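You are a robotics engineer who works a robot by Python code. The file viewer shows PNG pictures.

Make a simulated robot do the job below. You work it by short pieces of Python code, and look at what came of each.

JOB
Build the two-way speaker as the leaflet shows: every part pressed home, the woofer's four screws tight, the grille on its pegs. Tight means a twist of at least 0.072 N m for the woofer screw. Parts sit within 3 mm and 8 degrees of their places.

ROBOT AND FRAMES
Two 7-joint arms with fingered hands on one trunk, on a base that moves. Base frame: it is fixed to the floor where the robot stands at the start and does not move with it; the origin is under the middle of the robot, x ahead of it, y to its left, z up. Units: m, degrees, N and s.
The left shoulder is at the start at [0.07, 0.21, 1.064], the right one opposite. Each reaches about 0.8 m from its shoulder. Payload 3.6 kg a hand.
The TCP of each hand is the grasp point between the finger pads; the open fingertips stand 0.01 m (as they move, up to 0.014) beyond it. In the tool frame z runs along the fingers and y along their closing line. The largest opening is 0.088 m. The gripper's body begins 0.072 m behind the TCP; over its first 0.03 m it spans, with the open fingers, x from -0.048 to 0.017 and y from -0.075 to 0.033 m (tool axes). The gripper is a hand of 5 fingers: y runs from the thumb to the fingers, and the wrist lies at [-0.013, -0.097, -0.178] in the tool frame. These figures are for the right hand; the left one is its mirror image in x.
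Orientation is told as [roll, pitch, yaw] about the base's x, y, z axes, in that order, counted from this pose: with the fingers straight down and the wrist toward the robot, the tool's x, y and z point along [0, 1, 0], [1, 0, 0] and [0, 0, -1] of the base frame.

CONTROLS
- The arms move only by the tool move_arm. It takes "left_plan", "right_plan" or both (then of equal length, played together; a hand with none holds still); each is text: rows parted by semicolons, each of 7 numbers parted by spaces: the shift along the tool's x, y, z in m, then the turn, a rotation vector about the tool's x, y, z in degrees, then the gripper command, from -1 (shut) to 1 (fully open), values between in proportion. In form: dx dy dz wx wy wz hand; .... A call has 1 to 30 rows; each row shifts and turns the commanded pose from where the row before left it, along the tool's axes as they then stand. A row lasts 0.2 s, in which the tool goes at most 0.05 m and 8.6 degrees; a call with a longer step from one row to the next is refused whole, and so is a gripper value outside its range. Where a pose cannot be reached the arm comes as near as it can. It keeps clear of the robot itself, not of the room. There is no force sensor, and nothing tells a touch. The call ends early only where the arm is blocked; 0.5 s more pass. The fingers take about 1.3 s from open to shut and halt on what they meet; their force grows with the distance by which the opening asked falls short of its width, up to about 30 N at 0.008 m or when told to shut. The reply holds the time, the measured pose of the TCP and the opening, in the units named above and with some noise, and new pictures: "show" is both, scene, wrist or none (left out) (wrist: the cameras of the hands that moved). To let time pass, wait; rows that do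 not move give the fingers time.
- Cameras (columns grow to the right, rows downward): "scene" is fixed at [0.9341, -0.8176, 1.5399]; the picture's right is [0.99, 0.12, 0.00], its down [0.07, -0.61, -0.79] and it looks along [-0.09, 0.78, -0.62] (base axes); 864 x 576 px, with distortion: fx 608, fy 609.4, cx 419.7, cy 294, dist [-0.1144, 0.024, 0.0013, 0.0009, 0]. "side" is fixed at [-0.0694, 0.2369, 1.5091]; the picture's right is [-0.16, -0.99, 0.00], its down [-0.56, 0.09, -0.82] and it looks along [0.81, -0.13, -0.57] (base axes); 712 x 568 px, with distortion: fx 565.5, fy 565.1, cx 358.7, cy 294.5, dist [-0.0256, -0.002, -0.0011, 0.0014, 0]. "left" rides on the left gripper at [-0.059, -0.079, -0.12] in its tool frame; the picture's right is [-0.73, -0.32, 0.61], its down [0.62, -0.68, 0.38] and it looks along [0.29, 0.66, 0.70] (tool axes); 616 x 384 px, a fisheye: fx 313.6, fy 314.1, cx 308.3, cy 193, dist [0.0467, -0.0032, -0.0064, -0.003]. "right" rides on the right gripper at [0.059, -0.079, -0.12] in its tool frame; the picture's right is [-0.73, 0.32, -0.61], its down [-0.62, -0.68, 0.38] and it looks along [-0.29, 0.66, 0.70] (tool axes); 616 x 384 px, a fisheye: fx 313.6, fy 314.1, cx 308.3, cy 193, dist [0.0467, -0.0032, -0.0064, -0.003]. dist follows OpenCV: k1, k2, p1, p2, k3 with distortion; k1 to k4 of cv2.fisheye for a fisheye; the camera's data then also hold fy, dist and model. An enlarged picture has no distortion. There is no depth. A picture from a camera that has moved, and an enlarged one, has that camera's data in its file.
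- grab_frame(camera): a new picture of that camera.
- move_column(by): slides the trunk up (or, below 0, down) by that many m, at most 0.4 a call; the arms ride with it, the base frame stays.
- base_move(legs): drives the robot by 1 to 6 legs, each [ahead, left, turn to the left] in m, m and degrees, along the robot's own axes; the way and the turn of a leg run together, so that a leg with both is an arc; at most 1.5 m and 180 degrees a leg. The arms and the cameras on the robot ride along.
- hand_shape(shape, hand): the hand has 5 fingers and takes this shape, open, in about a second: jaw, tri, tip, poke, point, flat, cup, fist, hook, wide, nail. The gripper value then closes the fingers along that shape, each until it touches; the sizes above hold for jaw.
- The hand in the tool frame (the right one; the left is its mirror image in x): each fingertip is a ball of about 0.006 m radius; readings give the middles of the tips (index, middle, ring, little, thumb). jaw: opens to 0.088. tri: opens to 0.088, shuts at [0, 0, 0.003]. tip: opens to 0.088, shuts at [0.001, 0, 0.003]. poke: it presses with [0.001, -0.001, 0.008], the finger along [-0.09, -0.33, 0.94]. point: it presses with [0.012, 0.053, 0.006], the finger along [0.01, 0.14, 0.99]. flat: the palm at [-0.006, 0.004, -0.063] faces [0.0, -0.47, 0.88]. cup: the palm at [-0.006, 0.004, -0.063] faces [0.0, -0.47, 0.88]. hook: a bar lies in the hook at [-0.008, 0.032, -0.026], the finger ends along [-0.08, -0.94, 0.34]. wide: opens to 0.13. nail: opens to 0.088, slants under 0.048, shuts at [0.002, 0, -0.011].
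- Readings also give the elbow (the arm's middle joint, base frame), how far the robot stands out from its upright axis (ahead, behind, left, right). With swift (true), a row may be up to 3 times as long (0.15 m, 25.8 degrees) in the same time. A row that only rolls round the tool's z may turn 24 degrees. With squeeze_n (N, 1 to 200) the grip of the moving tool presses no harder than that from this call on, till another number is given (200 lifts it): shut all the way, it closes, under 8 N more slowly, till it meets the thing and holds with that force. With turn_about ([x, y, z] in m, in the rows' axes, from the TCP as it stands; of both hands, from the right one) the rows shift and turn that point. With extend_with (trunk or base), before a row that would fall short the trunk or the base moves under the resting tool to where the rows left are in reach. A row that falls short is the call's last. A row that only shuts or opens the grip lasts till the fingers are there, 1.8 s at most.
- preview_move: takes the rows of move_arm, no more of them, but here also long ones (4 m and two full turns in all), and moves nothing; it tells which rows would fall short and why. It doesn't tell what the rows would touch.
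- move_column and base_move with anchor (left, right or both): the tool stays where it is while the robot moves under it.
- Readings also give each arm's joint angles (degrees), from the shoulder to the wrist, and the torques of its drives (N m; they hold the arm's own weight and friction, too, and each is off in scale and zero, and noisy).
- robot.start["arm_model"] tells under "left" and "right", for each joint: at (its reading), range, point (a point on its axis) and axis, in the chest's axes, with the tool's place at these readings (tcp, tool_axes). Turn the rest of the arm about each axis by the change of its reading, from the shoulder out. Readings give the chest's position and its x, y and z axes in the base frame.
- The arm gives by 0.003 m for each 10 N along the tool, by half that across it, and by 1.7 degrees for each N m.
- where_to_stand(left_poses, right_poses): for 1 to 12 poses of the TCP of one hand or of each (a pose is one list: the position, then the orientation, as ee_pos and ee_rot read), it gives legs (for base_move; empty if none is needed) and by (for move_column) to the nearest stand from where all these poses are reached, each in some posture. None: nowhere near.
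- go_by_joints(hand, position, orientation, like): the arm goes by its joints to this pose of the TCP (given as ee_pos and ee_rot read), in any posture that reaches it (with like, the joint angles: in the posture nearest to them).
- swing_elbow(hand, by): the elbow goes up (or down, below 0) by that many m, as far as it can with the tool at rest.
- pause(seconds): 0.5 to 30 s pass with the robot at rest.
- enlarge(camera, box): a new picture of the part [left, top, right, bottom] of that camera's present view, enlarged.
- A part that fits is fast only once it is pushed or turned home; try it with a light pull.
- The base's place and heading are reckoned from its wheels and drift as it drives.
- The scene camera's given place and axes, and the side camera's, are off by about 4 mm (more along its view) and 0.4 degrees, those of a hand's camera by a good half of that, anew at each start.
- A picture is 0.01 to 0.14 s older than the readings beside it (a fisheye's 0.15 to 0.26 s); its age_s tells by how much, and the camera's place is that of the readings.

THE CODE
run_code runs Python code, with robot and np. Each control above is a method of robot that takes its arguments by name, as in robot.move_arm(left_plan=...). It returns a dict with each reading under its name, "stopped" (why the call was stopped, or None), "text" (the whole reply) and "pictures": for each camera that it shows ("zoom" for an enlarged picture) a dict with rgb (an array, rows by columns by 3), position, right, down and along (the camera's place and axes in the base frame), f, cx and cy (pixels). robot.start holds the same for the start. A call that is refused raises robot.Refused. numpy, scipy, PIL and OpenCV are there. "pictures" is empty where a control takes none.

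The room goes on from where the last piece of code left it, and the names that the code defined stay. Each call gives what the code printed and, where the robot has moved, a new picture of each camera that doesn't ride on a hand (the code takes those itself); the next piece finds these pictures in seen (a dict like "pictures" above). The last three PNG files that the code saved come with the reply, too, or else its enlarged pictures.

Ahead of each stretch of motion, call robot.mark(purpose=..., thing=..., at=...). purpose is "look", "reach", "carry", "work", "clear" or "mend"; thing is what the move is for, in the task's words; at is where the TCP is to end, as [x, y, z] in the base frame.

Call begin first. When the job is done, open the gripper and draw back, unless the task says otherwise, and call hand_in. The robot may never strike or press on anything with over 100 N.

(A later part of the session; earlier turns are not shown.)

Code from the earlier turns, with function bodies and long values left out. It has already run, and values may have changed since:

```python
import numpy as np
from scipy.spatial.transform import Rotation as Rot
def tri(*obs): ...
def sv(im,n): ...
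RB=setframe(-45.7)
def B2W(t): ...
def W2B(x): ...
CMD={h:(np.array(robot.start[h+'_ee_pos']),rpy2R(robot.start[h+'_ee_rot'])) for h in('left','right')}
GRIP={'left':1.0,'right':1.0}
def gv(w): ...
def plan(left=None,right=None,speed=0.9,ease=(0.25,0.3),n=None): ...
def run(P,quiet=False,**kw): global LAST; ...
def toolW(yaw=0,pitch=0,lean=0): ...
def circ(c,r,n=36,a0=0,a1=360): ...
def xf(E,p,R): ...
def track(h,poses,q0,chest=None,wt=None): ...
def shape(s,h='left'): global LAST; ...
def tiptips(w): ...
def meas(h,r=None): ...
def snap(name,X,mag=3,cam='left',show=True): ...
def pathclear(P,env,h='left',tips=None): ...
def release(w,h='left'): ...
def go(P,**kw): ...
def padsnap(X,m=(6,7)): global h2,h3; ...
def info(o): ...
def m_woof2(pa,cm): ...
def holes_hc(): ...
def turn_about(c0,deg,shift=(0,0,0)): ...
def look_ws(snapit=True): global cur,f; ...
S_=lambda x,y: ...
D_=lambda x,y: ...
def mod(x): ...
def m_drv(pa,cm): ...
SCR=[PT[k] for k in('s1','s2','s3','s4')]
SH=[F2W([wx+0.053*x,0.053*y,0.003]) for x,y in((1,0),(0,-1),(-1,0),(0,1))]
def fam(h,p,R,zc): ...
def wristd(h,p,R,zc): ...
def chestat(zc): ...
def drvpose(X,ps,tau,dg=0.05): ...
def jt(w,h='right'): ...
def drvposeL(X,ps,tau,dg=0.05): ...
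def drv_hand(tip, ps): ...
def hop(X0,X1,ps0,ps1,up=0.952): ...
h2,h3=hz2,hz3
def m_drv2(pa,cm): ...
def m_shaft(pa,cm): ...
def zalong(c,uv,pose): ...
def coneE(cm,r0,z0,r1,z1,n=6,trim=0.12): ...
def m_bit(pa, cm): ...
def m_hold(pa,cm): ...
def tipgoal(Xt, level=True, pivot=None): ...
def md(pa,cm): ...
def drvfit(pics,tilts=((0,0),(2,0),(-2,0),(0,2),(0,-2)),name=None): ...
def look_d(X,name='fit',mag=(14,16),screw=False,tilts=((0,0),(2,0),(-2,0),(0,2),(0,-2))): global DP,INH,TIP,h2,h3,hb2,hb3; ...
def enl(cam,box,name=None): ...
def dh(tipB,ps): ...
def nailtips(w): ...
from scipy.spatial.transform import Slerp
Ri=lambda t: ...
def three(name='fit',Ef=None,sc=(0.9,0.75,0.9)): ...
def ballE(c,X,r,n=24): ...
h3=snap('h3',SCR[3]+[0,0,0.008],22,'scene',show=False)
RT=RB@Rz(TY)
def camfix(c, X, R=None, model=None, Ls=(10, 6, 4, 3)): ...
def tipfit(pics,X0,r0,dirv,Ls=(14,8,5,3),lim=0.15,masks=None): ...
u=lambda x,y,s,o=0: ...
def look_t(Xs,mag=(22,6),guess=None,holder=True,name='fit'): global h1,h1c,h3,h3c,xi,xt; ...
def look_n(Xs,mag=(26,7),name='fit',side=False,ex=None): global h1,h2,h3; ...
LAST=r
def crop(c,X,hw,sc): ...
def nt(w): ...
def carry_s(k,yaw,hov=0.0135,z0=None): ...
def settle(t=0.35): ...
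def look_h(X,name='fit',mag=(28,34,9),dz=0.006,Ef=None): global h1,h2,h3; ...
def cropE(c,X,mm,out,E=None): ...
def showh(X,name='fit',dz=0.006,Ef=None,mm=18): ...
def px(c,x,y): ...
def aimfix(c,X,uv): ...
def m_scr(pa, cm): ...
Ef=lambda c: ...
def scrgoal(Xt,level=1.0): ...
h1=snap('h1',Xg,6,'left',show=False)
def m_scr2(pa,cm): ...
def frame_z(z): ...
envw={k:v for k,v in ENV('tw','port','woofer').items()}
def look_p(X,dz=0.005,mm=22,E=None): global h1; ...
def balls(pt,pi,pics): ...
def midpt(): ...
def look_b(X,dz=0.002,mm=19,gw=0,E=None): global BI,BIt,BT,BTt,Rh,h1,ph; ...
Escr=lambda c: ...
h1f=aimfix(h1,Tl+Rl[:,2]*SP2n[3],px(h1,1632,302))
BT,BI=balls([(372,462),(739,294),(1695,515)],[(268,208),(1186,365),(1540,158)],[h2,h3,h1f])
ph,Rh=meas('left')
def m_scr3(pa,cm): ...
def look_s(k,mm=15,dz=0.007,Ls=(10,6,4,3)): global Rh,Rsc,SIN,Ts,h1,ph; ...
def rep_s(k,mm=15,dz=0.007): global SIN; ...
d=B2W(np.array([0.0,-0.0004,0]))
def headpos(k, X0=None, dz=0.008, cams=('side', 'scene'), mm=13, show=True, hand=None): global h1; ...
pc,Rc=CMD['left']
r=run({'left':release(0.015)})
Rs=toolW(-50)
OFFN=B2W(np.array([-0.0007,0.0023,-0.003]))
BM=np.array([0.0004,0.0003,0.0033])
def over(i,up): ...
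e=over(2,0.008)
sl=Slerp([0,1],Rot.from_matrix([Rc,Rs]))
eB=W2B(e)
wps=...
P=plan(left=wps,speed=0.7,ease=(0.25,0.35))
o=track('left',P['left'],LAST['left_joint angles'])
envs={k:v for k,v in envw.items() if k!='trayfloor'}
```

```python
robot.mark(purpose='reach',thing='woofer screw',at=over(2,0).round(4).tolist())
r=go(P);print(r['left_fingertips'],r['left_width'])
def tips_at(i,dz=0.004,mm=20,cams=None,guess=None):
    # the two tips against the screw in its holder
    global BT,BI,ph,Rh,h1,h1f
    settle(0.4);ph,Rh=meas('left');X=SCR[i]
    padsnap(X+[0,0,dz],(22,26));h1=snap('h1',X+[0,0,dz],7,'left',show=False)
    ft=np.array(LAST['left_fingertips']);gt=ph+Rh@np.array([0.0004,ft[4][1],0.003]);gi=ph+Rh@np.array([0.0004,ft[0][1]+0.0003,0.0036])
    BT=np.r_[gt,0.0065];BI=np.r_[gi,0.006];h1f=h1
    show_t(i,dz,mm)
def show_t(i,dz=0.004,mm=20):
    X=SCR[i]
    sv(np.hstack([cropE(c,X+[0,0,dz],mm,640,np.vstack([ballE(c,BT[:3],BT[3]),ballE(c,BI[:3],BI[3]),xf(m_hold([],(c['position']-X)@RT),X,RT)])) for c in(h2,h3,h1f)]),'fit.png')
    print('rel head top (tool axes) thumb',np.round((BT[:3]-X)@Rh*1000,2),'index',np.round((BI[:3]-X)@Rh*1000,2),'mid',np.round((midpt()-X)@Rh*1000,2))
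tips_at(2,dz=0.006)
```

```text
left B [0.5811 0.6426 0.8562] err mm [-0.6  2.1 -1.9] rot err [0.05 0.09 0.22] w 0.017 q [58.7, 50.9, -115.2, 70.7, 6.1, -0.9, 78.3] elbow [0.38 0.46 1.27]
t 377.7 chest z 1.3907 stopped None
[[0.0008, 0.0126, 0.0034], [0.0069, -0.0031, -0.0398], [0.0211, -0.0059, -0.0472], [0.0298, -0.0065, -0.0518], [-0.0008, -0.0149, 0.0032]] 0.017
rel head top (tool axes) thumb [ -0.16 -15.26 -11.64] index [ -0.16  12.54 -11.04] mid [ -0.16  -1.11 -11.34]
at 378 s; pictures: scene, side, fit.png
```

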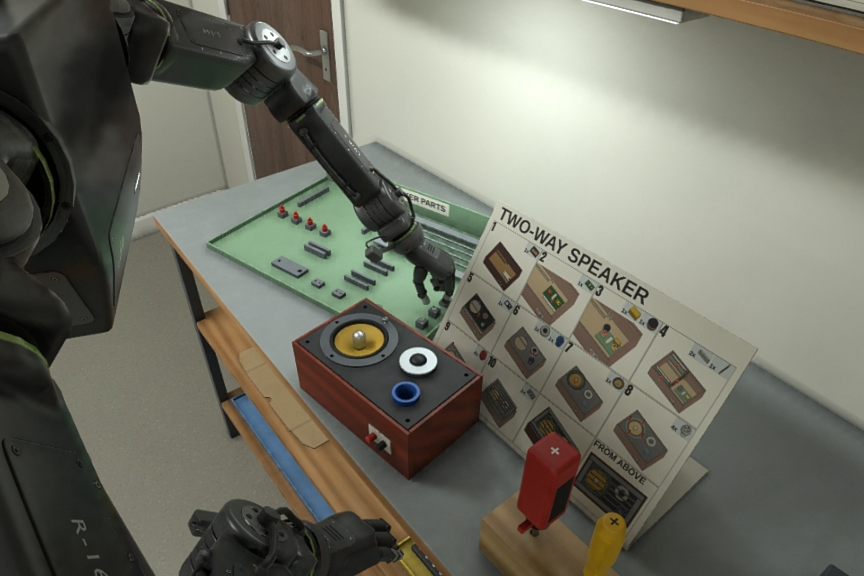

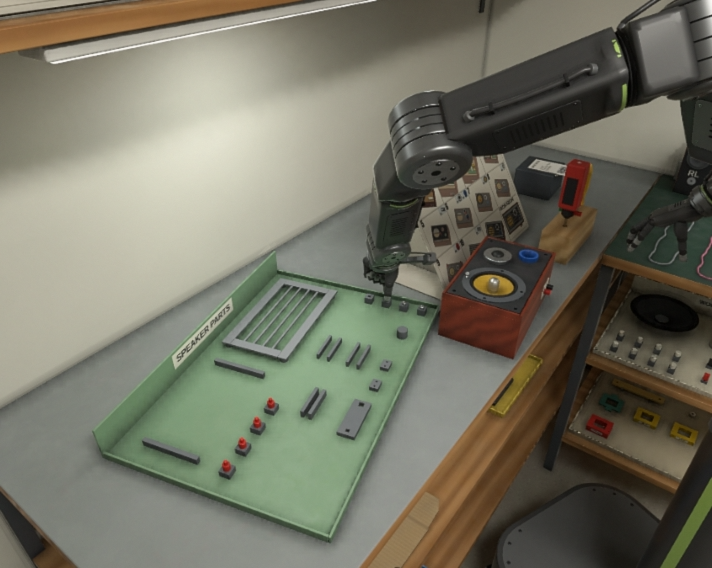

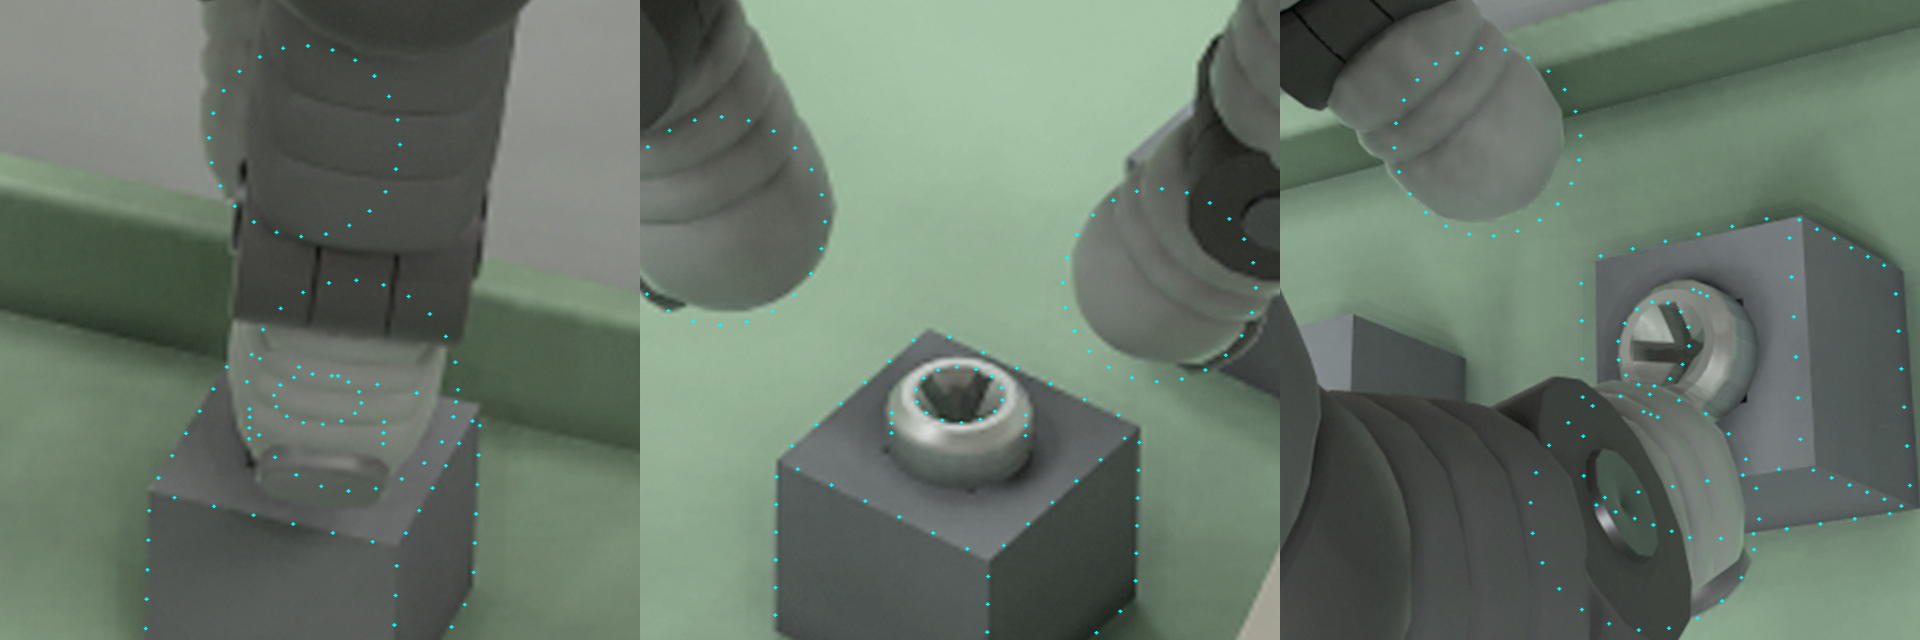

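```python
def refit_t(i,pt=None,pi=None,dz=0.004,fixh=True,side=True,Ls=(7,5,3)):
    global BT,BI,h1f
    X=SCR[i]
    if fixh: h1f=camfix(h1,X);h1f['_M']=h1['_M']
    out=[]
    for nm,pp_,B_,r0,dv in(('thumb',pt,BT,0.0065,1),('index',pi,BI,0.006,-1)):
        X0=B_[:3] if pp_ is None else tri(*[(c,px(c,*uv)) for c,uv in zip((h2,h3,h1f),pp_) if uv is not None])[0]
        x=tipfit([h3,h1f],X0,r0,Rh@[0,0.6*dv,0.8],Ls=Ls,lim=0.05);print(nm,'in tool',np.round((x[0][:3]-ph)@Rh*1000,2),round(x[0][3]*1000,2),x[1],round(float(x[2]),2));out.append(x[0])
    BT,BI=out;show_t(i,dz)
refit_t(2,[None,(730,206),(1630,495)],[None,(1168,268),(1477,135)],dz=0.006)
```

```text
camfix mm [ 0.17 -0.66  0.  ]
thumb in tool [  0.54 -14.16   1.93] 6.36 [20, 14] 0.75
index in tool [ 0.37 13.71  1.84] 6.22 [19, 13] 0.72
rel head top (tool axes) thumb [ -0.03 -14.52 -12.71] index [ -0.19  13.35 -12.8 ] mid [ -0.11  -0.52 -12.76]
at 378 s; pictures: fit.png
```

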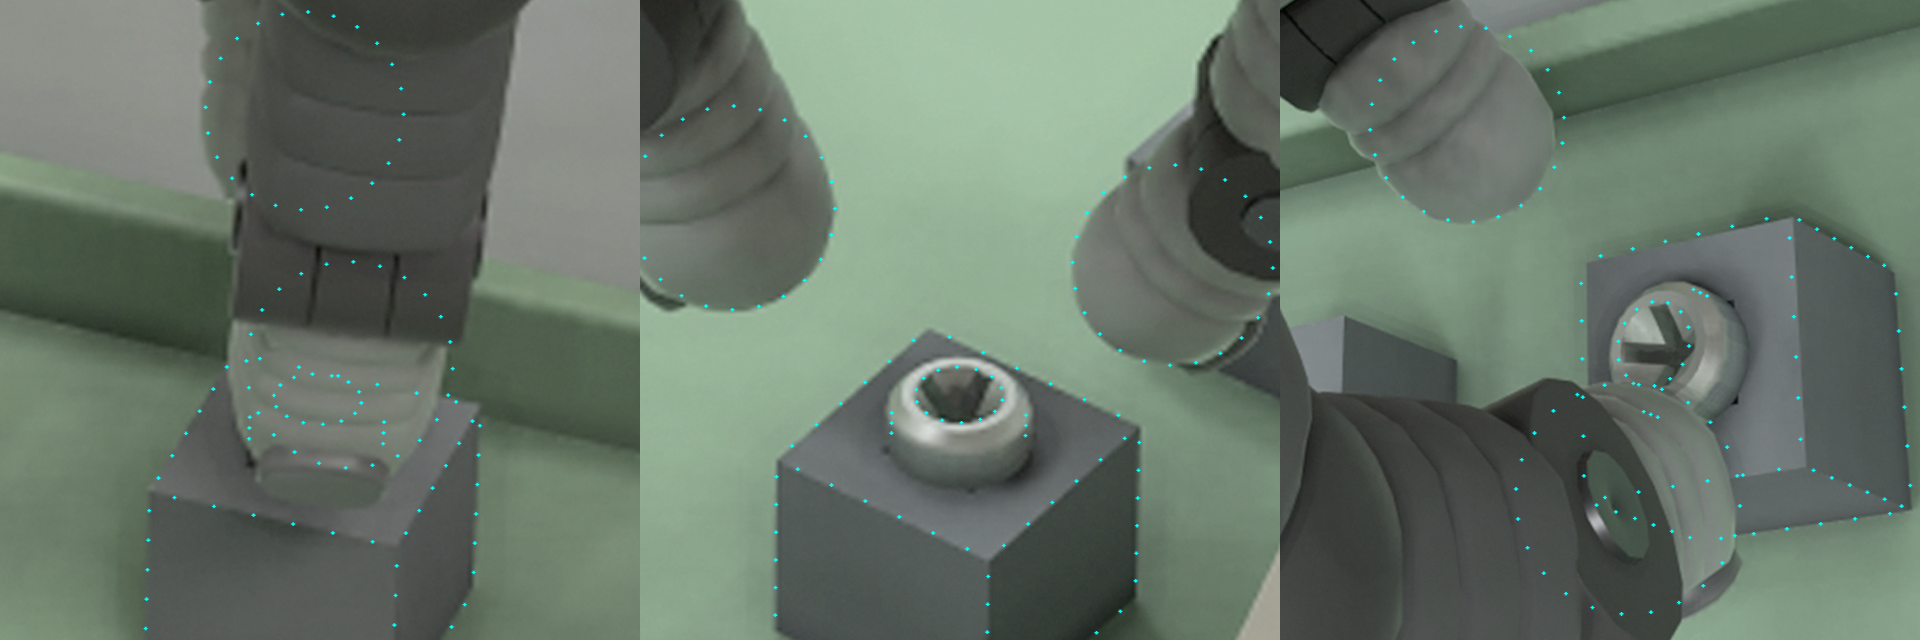

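```python
pc,Rc=CMD['left'];dv=Rh@np.array([-0.0004,0.0005,0.0098])+B2W(np.array([0,-0.0005,0]))
BTt=(BT[:3]-ph)@Rh+[0.0009,0,0.0007];BIt=(BI[:3]-ph)@Rh+[0.0002,0,0.0002]
P=plan(left=[(pc+dv,Rc)],n=4,ease=(0.2,0.5));r=go(P)
def tips2(i,dz=0.002,mm=20):
    global BT,BI,ph,Rh,h1,h1f
    settle(0.4);ph,Rh=meas('left');X=SCR[i]
    padsnap(X+[0,0,dz],(22,26));h1=snap('h1',X+[0,0,dz],7,'left',show=False);h1['_M']=None
    h1f=camfix(h1,X)
    # the tips ride with the hand camera: start from where it saw them before
    out=[]
    for nm,b0,r0,dv in(('thumb',BTt,0.0065,1),('index',BIt,0.006,-1)):
        best=None
        for d in([0,0,0],[0,0.001,0],[0,-0.001,0],[0,0,0.001],[0,0,-0.001],[0.001,0,0],[-0.001,0,0]):
            x=tipfit([h3,h1f]+([h2] if nm=='thumb' else []),ph+Rh@(b0+d),r0,Rh@[0,0.6*dv,0.8] ,Ls=(7,5,3),lim=0.0)
            s=x[2]+abs(x[0][3]-r0)*2000-0.01*sum(x[1])
            if best is None or s<best[0]: best=(s,x)
        x=best[1];print(nm,'in tool',np.round((x[0][:3]-ph)@Rh*1000,2),round(x[0][3]*1000,2),x[1],round(float(x[2]),2));out.append(x[0])
    BT,BI=out;show_t(i,dz,mm)
tips2(2)
```

```text
left B [0.5821 0.6433 0.8454] err mm [-0.2  3.3 -2.9] rot err [0.04 0.05 0.21] w 0.017 q [56.2, 49.5, -113.0, 67.9, 5.7, 0.0, 77.7] elbow [0.38 0.46 1.26]
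t 378.8 chest z 1.3907 stopped None
camfix mm [ 0.66 -0.47  0.  ]
thumb in tool [  1.11 -14.7    2.57] 6.43 [20, 13, 14] 0.44
index in tool [-0.02 13.33  2.09] 6.0 [20, 11] 0.59
rel head top (tool axes) thumb [  0.4  -13.83  -1.28] index [-0.73 14.2  -1.76] mid [-0.17  0.4  -1.52]
at 379 s; pictures: scene, side, fit.png
```

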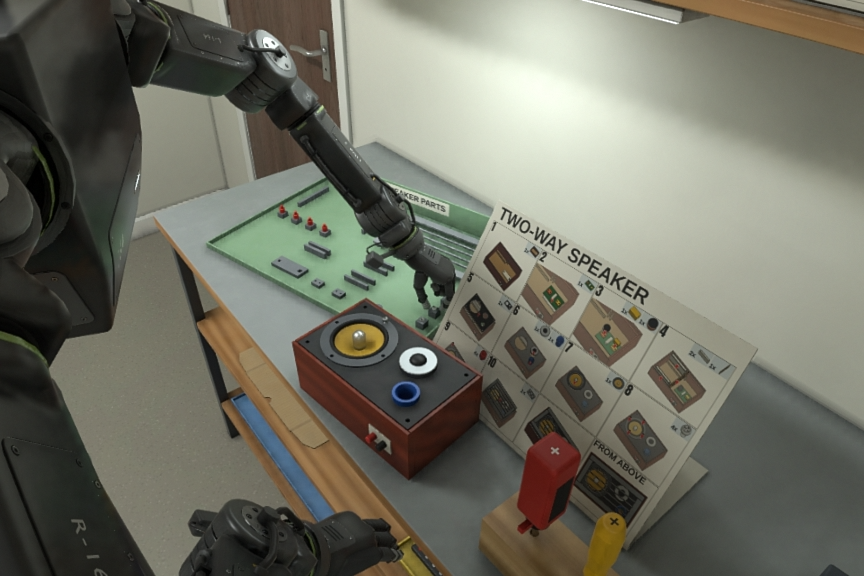

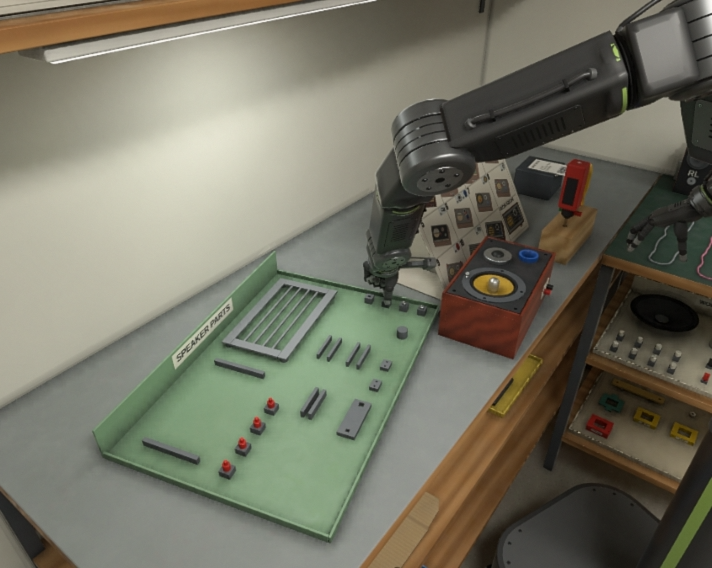

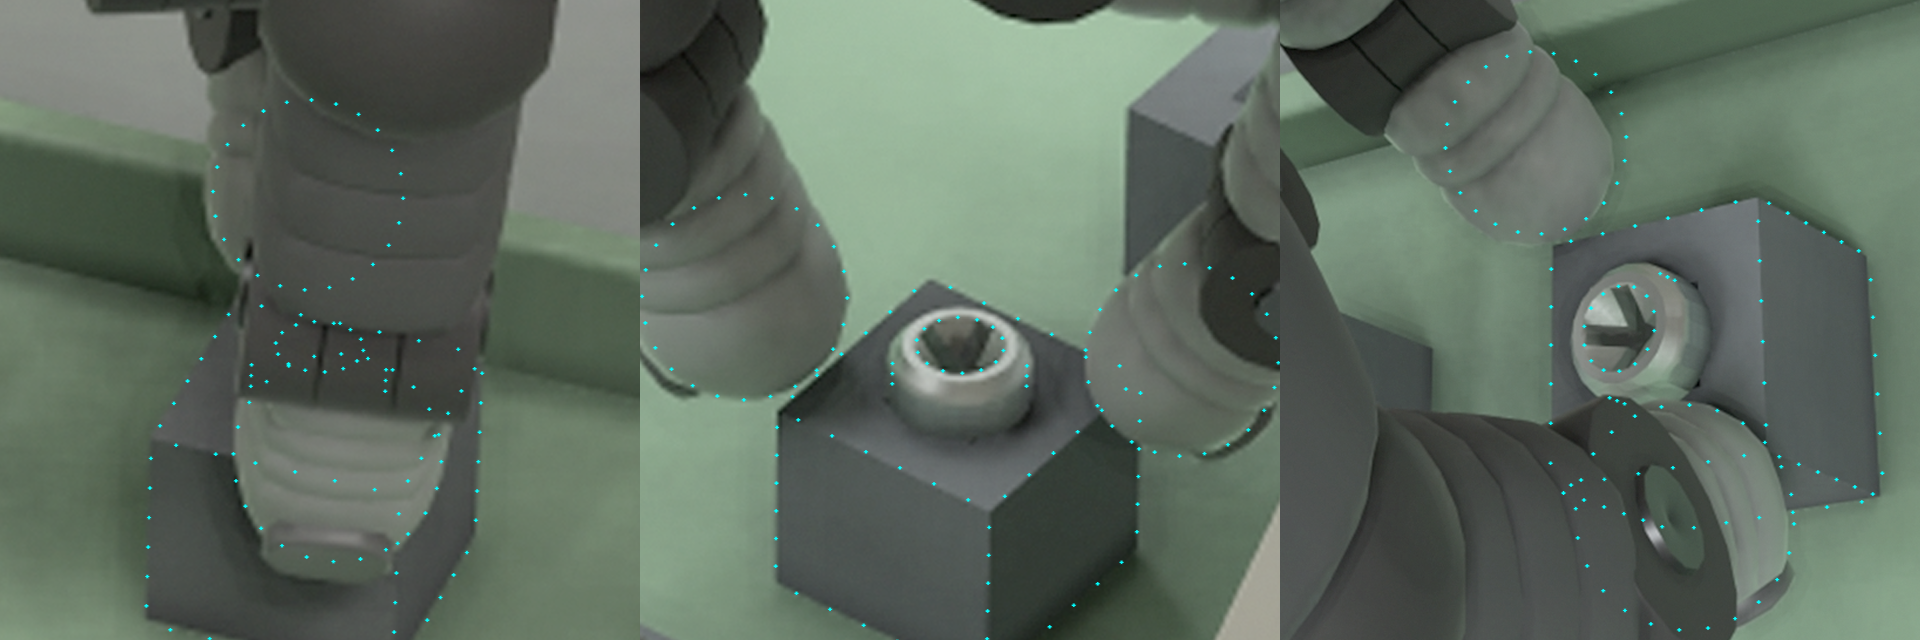

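```python
pc,Rc=CMD['left'];p1=pc+[0,0,0.0013]
r=run({'left':[(p1,Rc,GRIP['left']),(p1,Rc,GRIP['left']),(p1,Rc,-1.0)]},squeeze_n=2);GRIP['left']=-1.0;print(r['left_fingertips'],r['left_width'])
def look_g(i,dz=0.002,mm=16):
    global h1,ph,Rh
    settle(0.4);ph,Rh=meas('left');X=SCR[i]
    padsnap(X+[0,0,dz],(26,30));h1=snap('h1',X+[0,0,dz],8,'left',show=False)
    G=np.array([X+Rh[:,1]*y*0.001+[0,0,z*0.001] for y in range(-12,13,2) for z in(0,)]+[X+[0,0,z*0.001] for z in range(-4,20,2)])
    sv(np.hstack([cropE(c,X+[0,0,dz],mm,640,G) for c in(h2,h3,h1)]),'fit.png');print('TCP rel',np.round((ph-X)@Rh*1000,2))
look_g(2)
```

```text
left B [0.5832 0.644  0.8487] err mm [ 0.9  4.  -0.9] rot err [0.11 0.04 0.34] w 0.0001 q [56.7, 49.7, -113.4, 68.4, 5.8, -0.2, 77.9] elbow [0.39 0.45 1.26]
t 380.5 chest z 1.3905 stopped None
[[-0.0016, 0.0054, 0.004], [0.007, -0.0029, -0.0424], [0.0211, -0.0056, -0.0487], [0.0308, -0.0068, -0.054], [0.0006, -0.009, 0.0021]] 0.0001
TCP rel [-0.92  2.19 -7.14]
at 381 s; pictures: scene, side, fit.png
```

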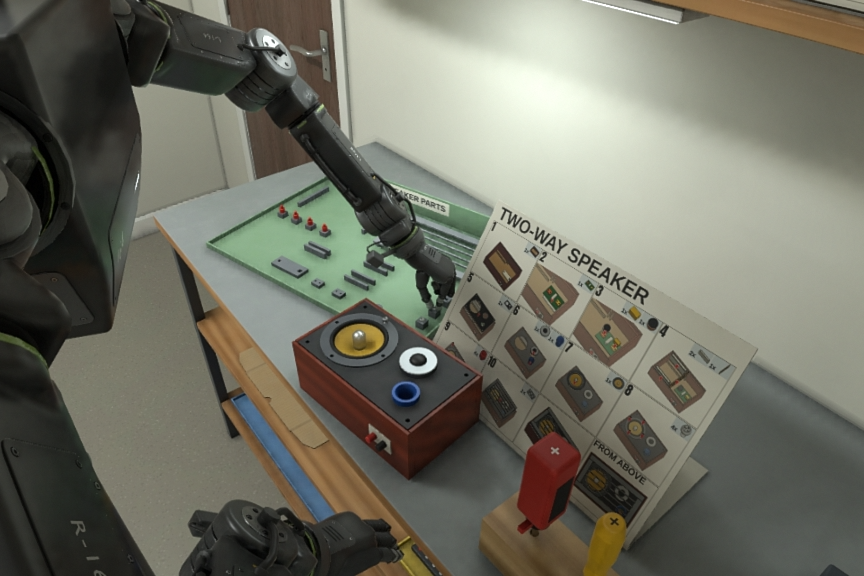

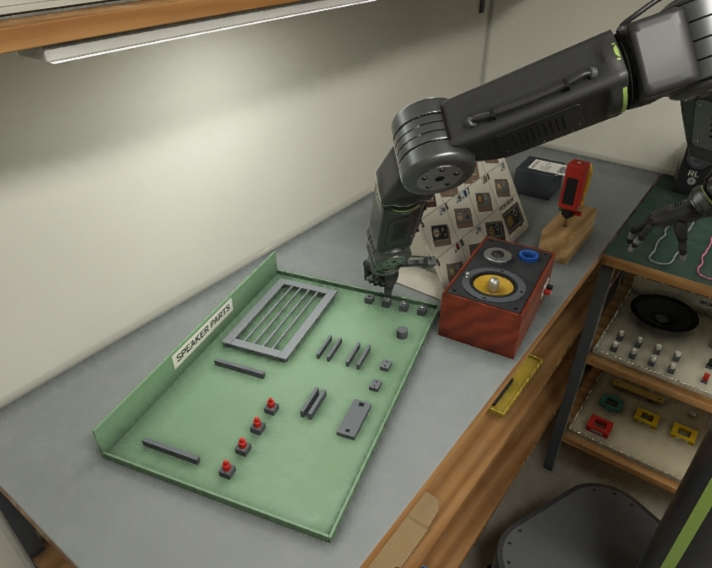

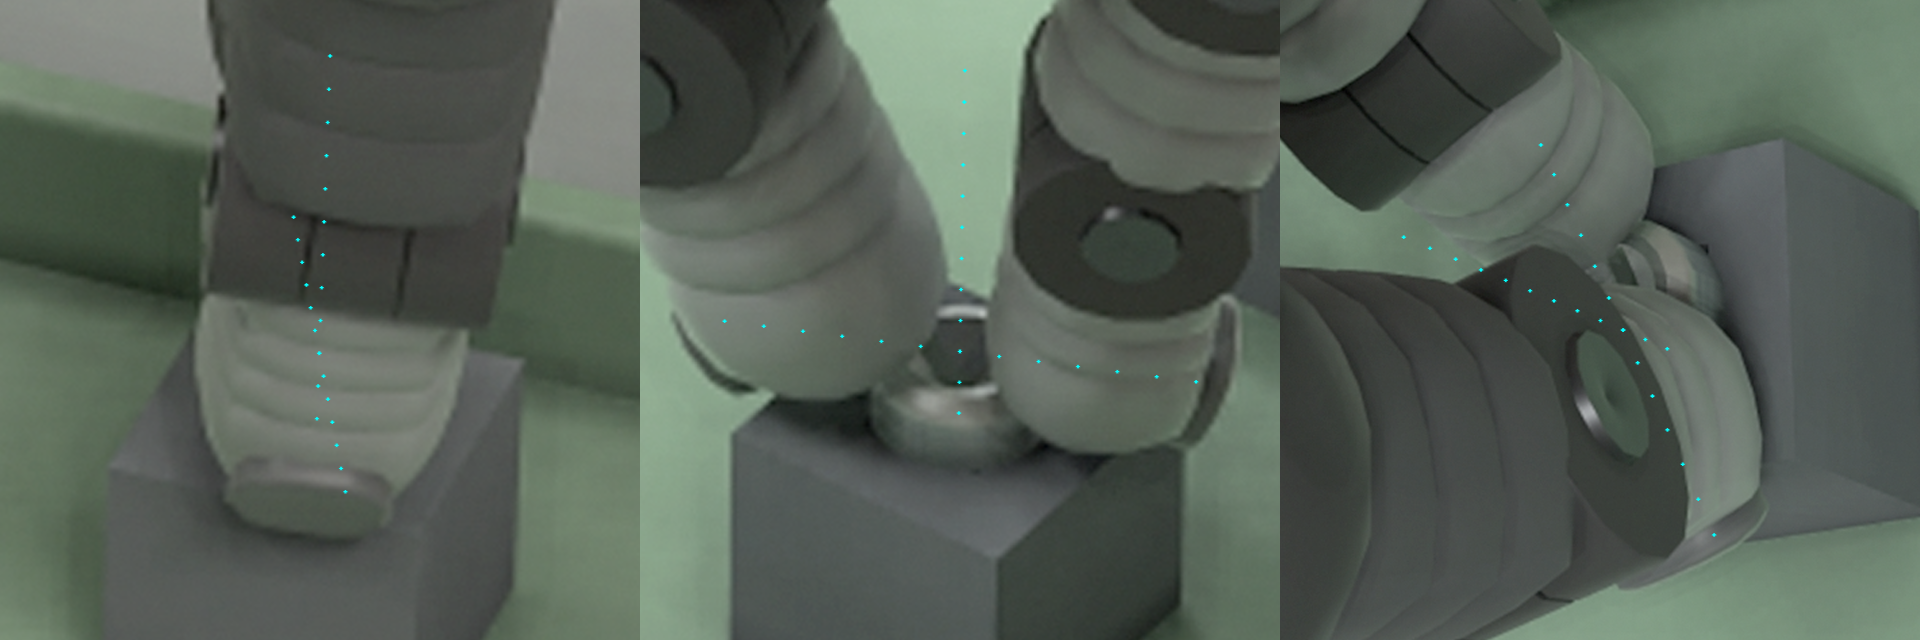

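```python
pc,Rc=CMD['left'];g9=gv(0.0095);p1=pc+[0,0,-0.0018]+Rc@[0,-0.0003,0]
robot.mark(purpose='mend',thing='woofer screw (pinch too high)',at=p1.round(4).tolist())
r=run({'left':[(pc,Rc,g9),(pc+(p1-pc)*0.6,Rc,g9),(p1,Rc,g9)]});print(r['left_fingertips'],r['left_width'])
look_g(2)
```

```text
left B [0.5825 0.6434 0.8451] err mm [ 0.5  3.6 -2.7] rot err [0.09 0.09 0.24] w 0.0112 q [56.1, 49.4, -112.9, 67.7, 5.7, 0.1, 77.7] elbow [0.39 0.46 1.26]
t 382.5 chest z 1.3905 stopped None
[[-0.0001, 0.0123, 0.0032], [0.0076, -0.0025, -0.0396], [0.0213, -0.0059, -0.0466], [0.0307, -0.0065, -0.0527], [-0.0008, -0.0111, 0.0019]] 0.0112
TCP rel [-0.92  1.28 -3.52]
at 383 s; pictures: scene, side, fit.png
```

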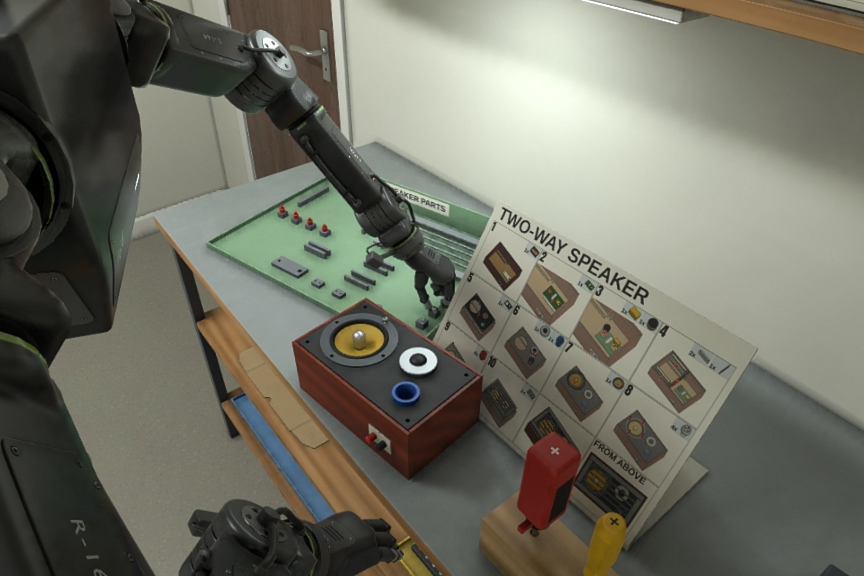

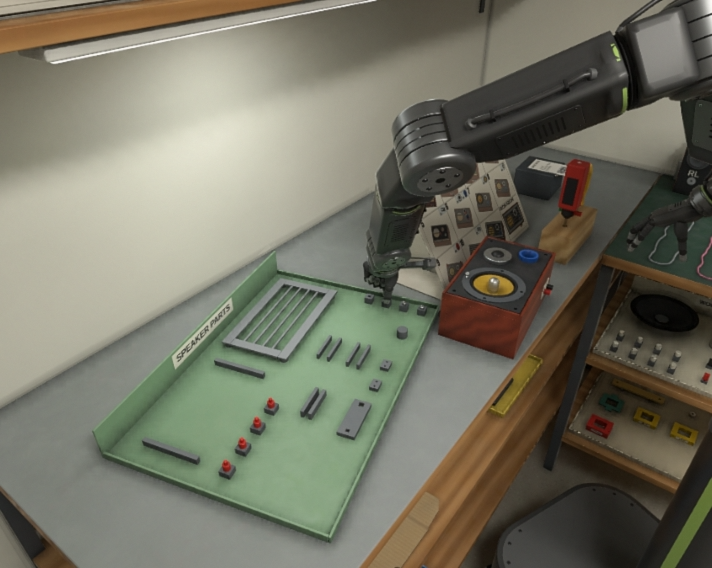

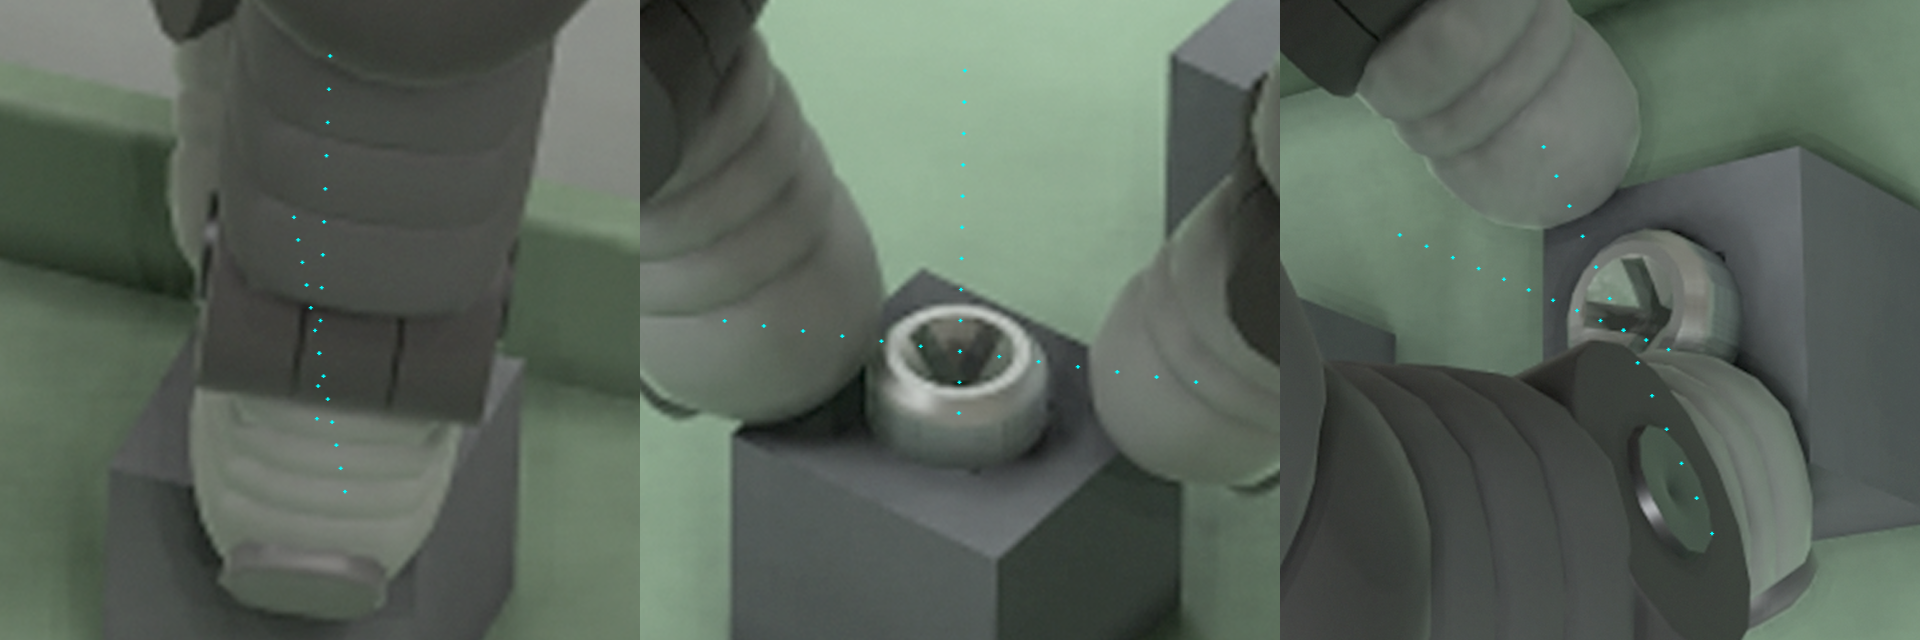

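```python
pc,Rc=CMD['left']
r=run({'left':[(pc,Rc,-1.0)]},squeeze_n=1.5);GRIP['left']=-1.0;print(r['left_fingertips'],r['left_width'])
look_g(2)
```

```text
left B [0.5826 0.6437 0.8466] err mm [ 0.5  3.9 -1.1] rot err [ 0.08 -0.    0.29] w 0.0001 q [56.3, 49.5, -113.0, 67.9, 5.8, 0.0, 77.7] elbow [0.39 0.45 1.26]
t 383.4 chest z 1.3905 stopped None
[[-0.0004, 0.0079, 0.0042], [0.0076, -0.0025, -0.0396], [0.0213, -0.0059, -0.0466], [0.0307, -0.0065, -0.0527], [-0.0008, -0.0083, 0.0037]] 0.0001
TCP rel [-0.71  1.54 -5.06]
at 383 s; pictures: scene, side, fit.png
```

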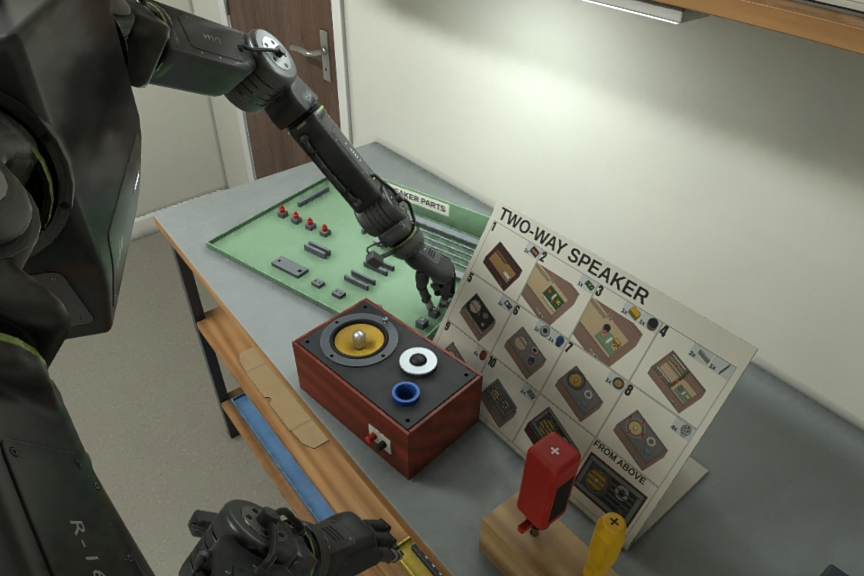

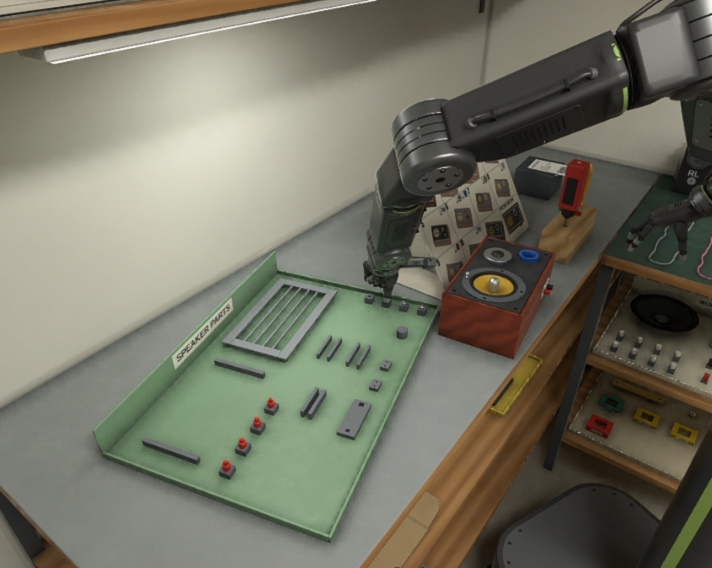

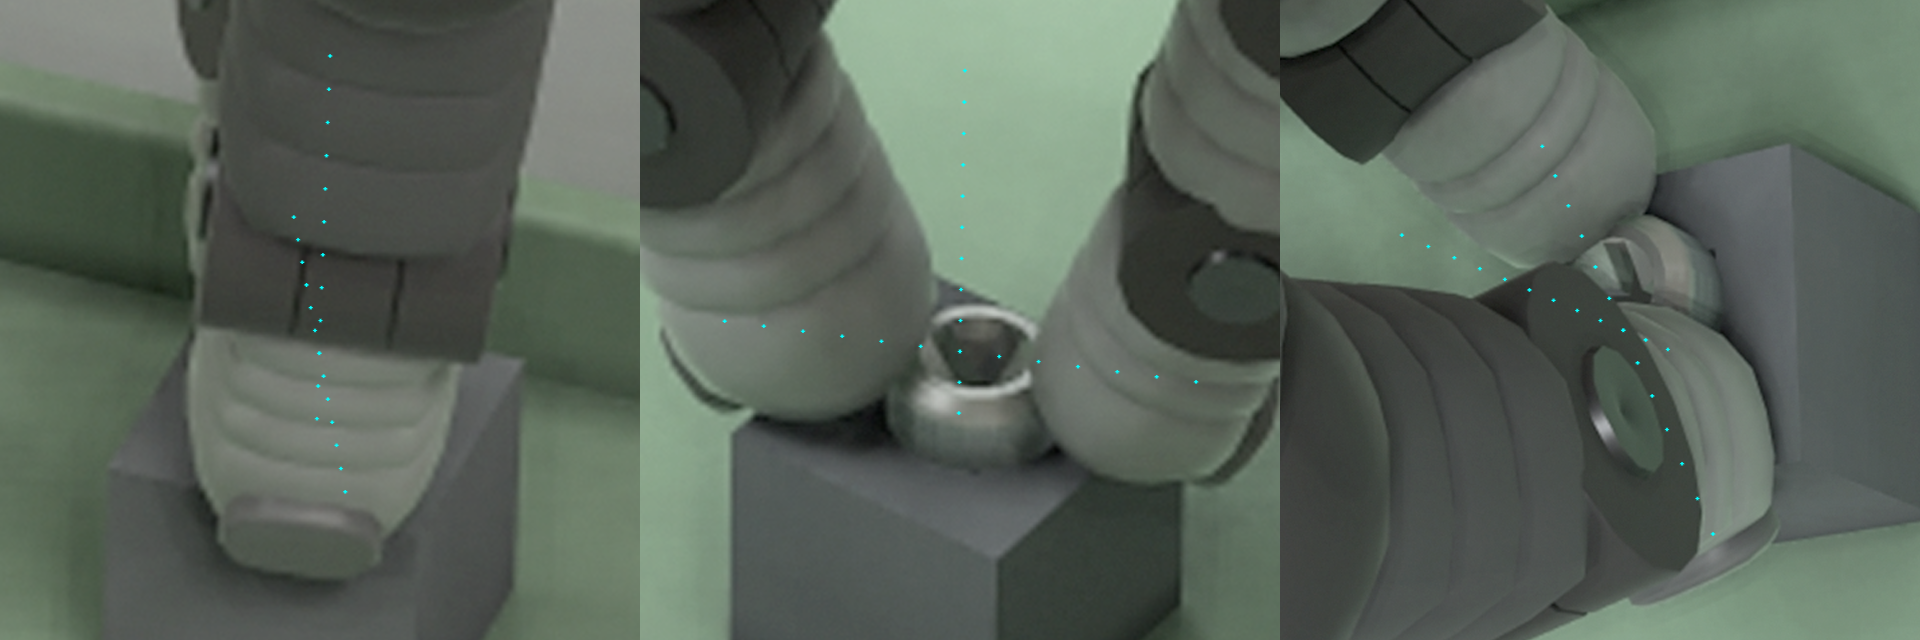

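```python
pc,Rc=CMD['left'];d=Rc@[0,-0.0003,0]
robot.mark(purpose='carry',thing='woofer screw',at=(SH[0]+[0,0,0.015]).round(4).tolist())
r=run({'left':[(pc+d+[0,0,0.003],Rc,-1.0),(pc+d+[0,0,0.007],Rc,-1.0),(pc+d+[0,0,0.009],Rc,-1.0)]});print(r['left_fingertips'],r['left_width'])
look_g(2,dz=0.005)
```

```text
left B [0.5812 0.642  0.8539] err mm [-0.7  2.4 -2.8] rot err [0.11 0.06 0.31] w 0.0001 q [58.0, 50.7, -114.5, 70.3, 6.2, -0.9, 77.9] elbow [0.38 0.46 1.27]
t 384.4 chest z 1.3905 stopped None
[[-0.0014, 0.005, 0.003], [0.007, -0.0024, -0.0424], [0.0208, -0.0052, -0.0479], [0.0308, -0.0068, -0.0535], [-0.0001, -0.0041, 0.0024]] 0.0001
TCP rel [ -1.05  -0.65 -12.36]
at 384 s; pictures: scene, side, fit.png
```

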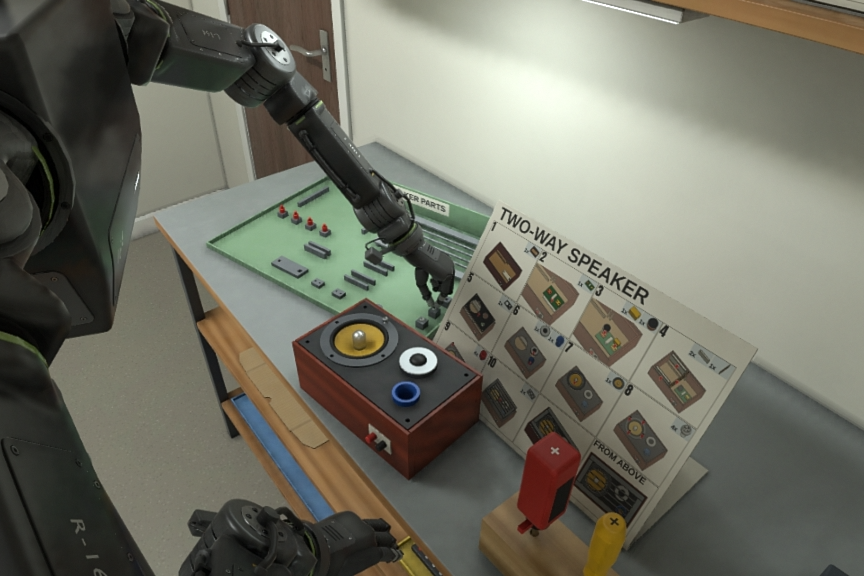

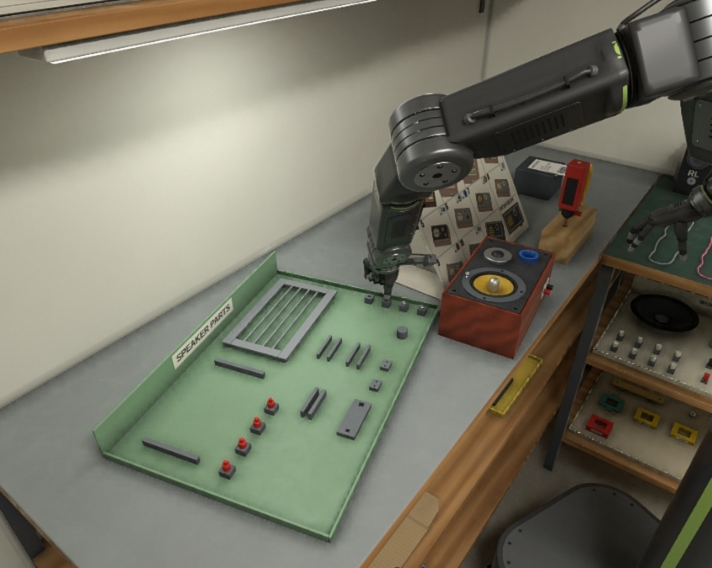

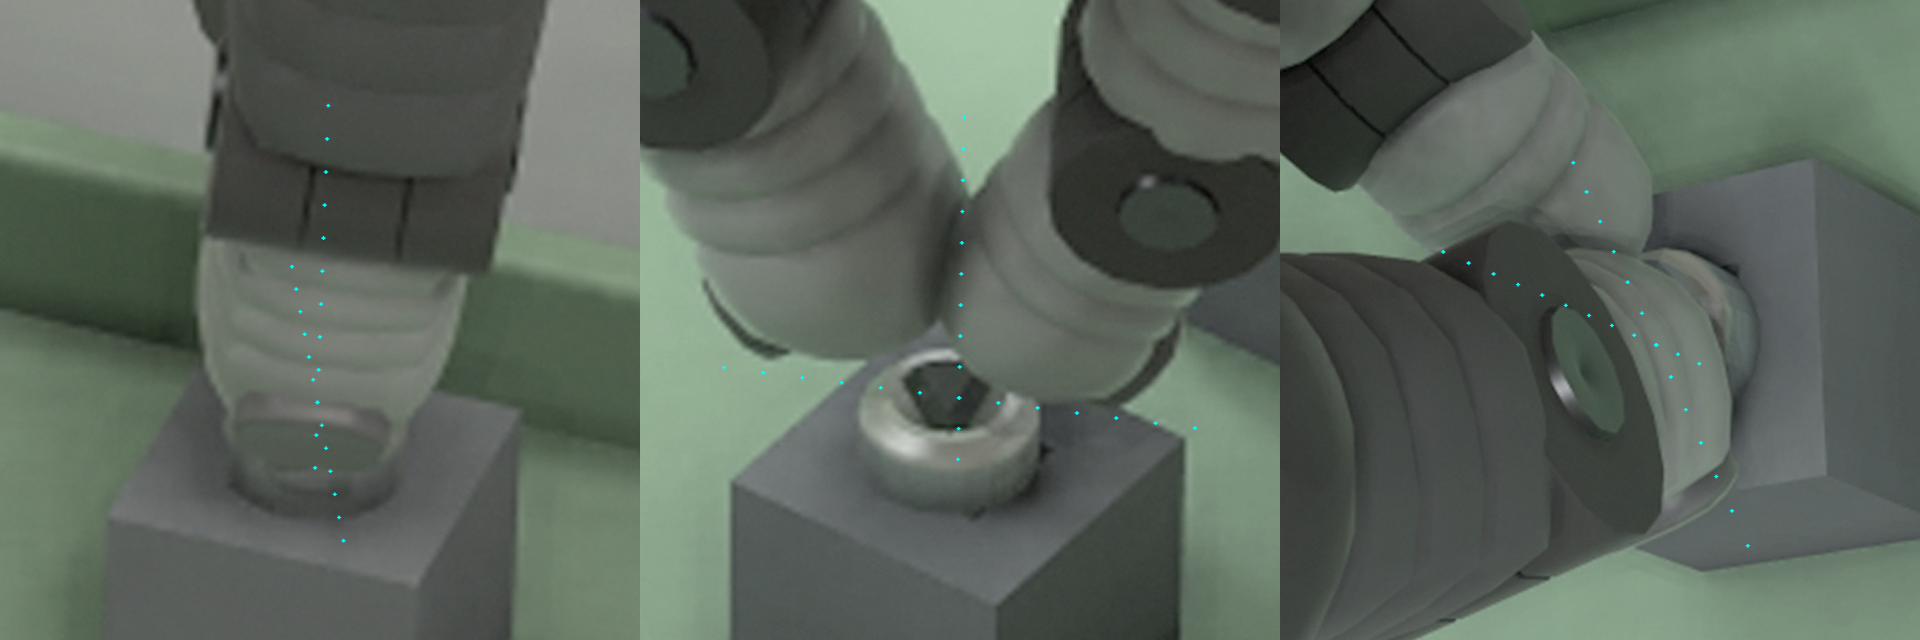

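```python
robot.mark(purpose='mend',thing='woofer screw (pads slid off its head)',at=(SCR[2]+[0,0,-0.008]).round(4).tolist())
r=shape('nail');GRIP['left']=1.0
pc,Rc=CMD['left'];OFFN=B2W(np.array([0.0002,0.0033,-0.0028]))
t1=SCR[2]+Rs@np.array([-0.0009,0.0003,0.002])-OFFN
g13=gv(0.0125)
rows=[(pc,Rc,gv(0.04)),(pc+(t1-pc)*[0.5,0.5,0.15],Rs,gv(0.02)),(pc+(t1-pc)*[1,1,0.45],Rs,g13),(pc+(t1-pc)*[1,1,0.8],Rs,g13),(t1,Rs,g13),(t1,Rs,g13)]
r=run({'left':rows},squeeze_n=3);print(r['left_fingertips'],r['left_width'])
BTt=np.array([0.0008,-0.0135,-0.0107]);BIt=np.array([-0.0012,0.012,-0.0113])
def tips2(i,dz=0.002,mm=20,dn=0.0):
    global BT,BI,ph,Rh,h1,h1f
    settle(0.4);ph,Rh=meas('left');X=SCR[i]
    padsnap(X+[0,0,dz],(22,26));h1=snap('h1',X+[0,0,dz],7,'left',show=False)
    h1f=camfix(h1,X);out=[]
    for nm,b0,r0,dv in(('thumb',BTt,0.0065,1),('index',BIt,0.006,-1)):
        best=None
        for d in([0,0,0],[0,0.001,0],[0,-0.001,0],[0,0.002,0],[0,-0.002,0],[0,0,0.001],[0,0,-0.001],[0.001,0,0],[-0.001,0,0]):
            try: x=tipfit([h3,h1f],ph+Rh@(b0+d),r0,Rh@[0,dv,dn],Ls=(7,5,3),lim=0.1)
            except Exception: continue
            s=x[2]+abs(x[0][3]-r0)*2000-0.02*sum(x[1])
            if best is None or s<best[0]: best=(s,x)
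        x=best[1];print(nm,'in tool',np.round((x[0][:3]-ph)@Rh*1000,2),round(x[0][3]*1000,2),x[1],round(float(x[2]),2));out.append(x[0])
    BT,BI=out;show_t(i,dz,mm)
tips2(2,dz=0.004)
```

```text
nail 0.0787 [[0.0004, 0.0429, 0.0039], [0.0068, -0.0032, -0.0398], [0.0207, -0.0058, -0.0466], [0.0309, -0.0068, -0.0511], [0.0005, -0.0487, 0.0018]] 385.3
left B [0.5813 0.6421 0.8399] err mm [-0.3  2.6 -2.5] rot err [0.06 0.06 0.17] w 0.0137 q [54.5, 48.9, -111.4, 66.3, 5.6, 0.6, 77.0] elbow [0.39 0.45 1.25]
t 388.1 chest z 1.3905 stopped None
[[-0.0019, 0.0109, -0.0107], [0.0072, -0.0031, -0.0411], [0.0207, -0.0058, -0.0466], [0.0295, -0.0068, -0.0529], [-0.0018, -0.0144, -0.0127]] 0.0137
camfix mm [ 0.16 -0.1   0.  ]
thumb in tool [  0.09 -14.22 -11.06] 6.62 [10, 18] 0.57
index in tool [ -1.74  12.56 -11.05] 6.1 [19, 17] 0.5
rel head top (tool axes) thumb [ -1.04 -14.76  -9.38] index [-2.86 12.02 -9.38] mid [-1.97 -1.11 -9.38]
at 388 s; pictures: scene, side, fit.png
```

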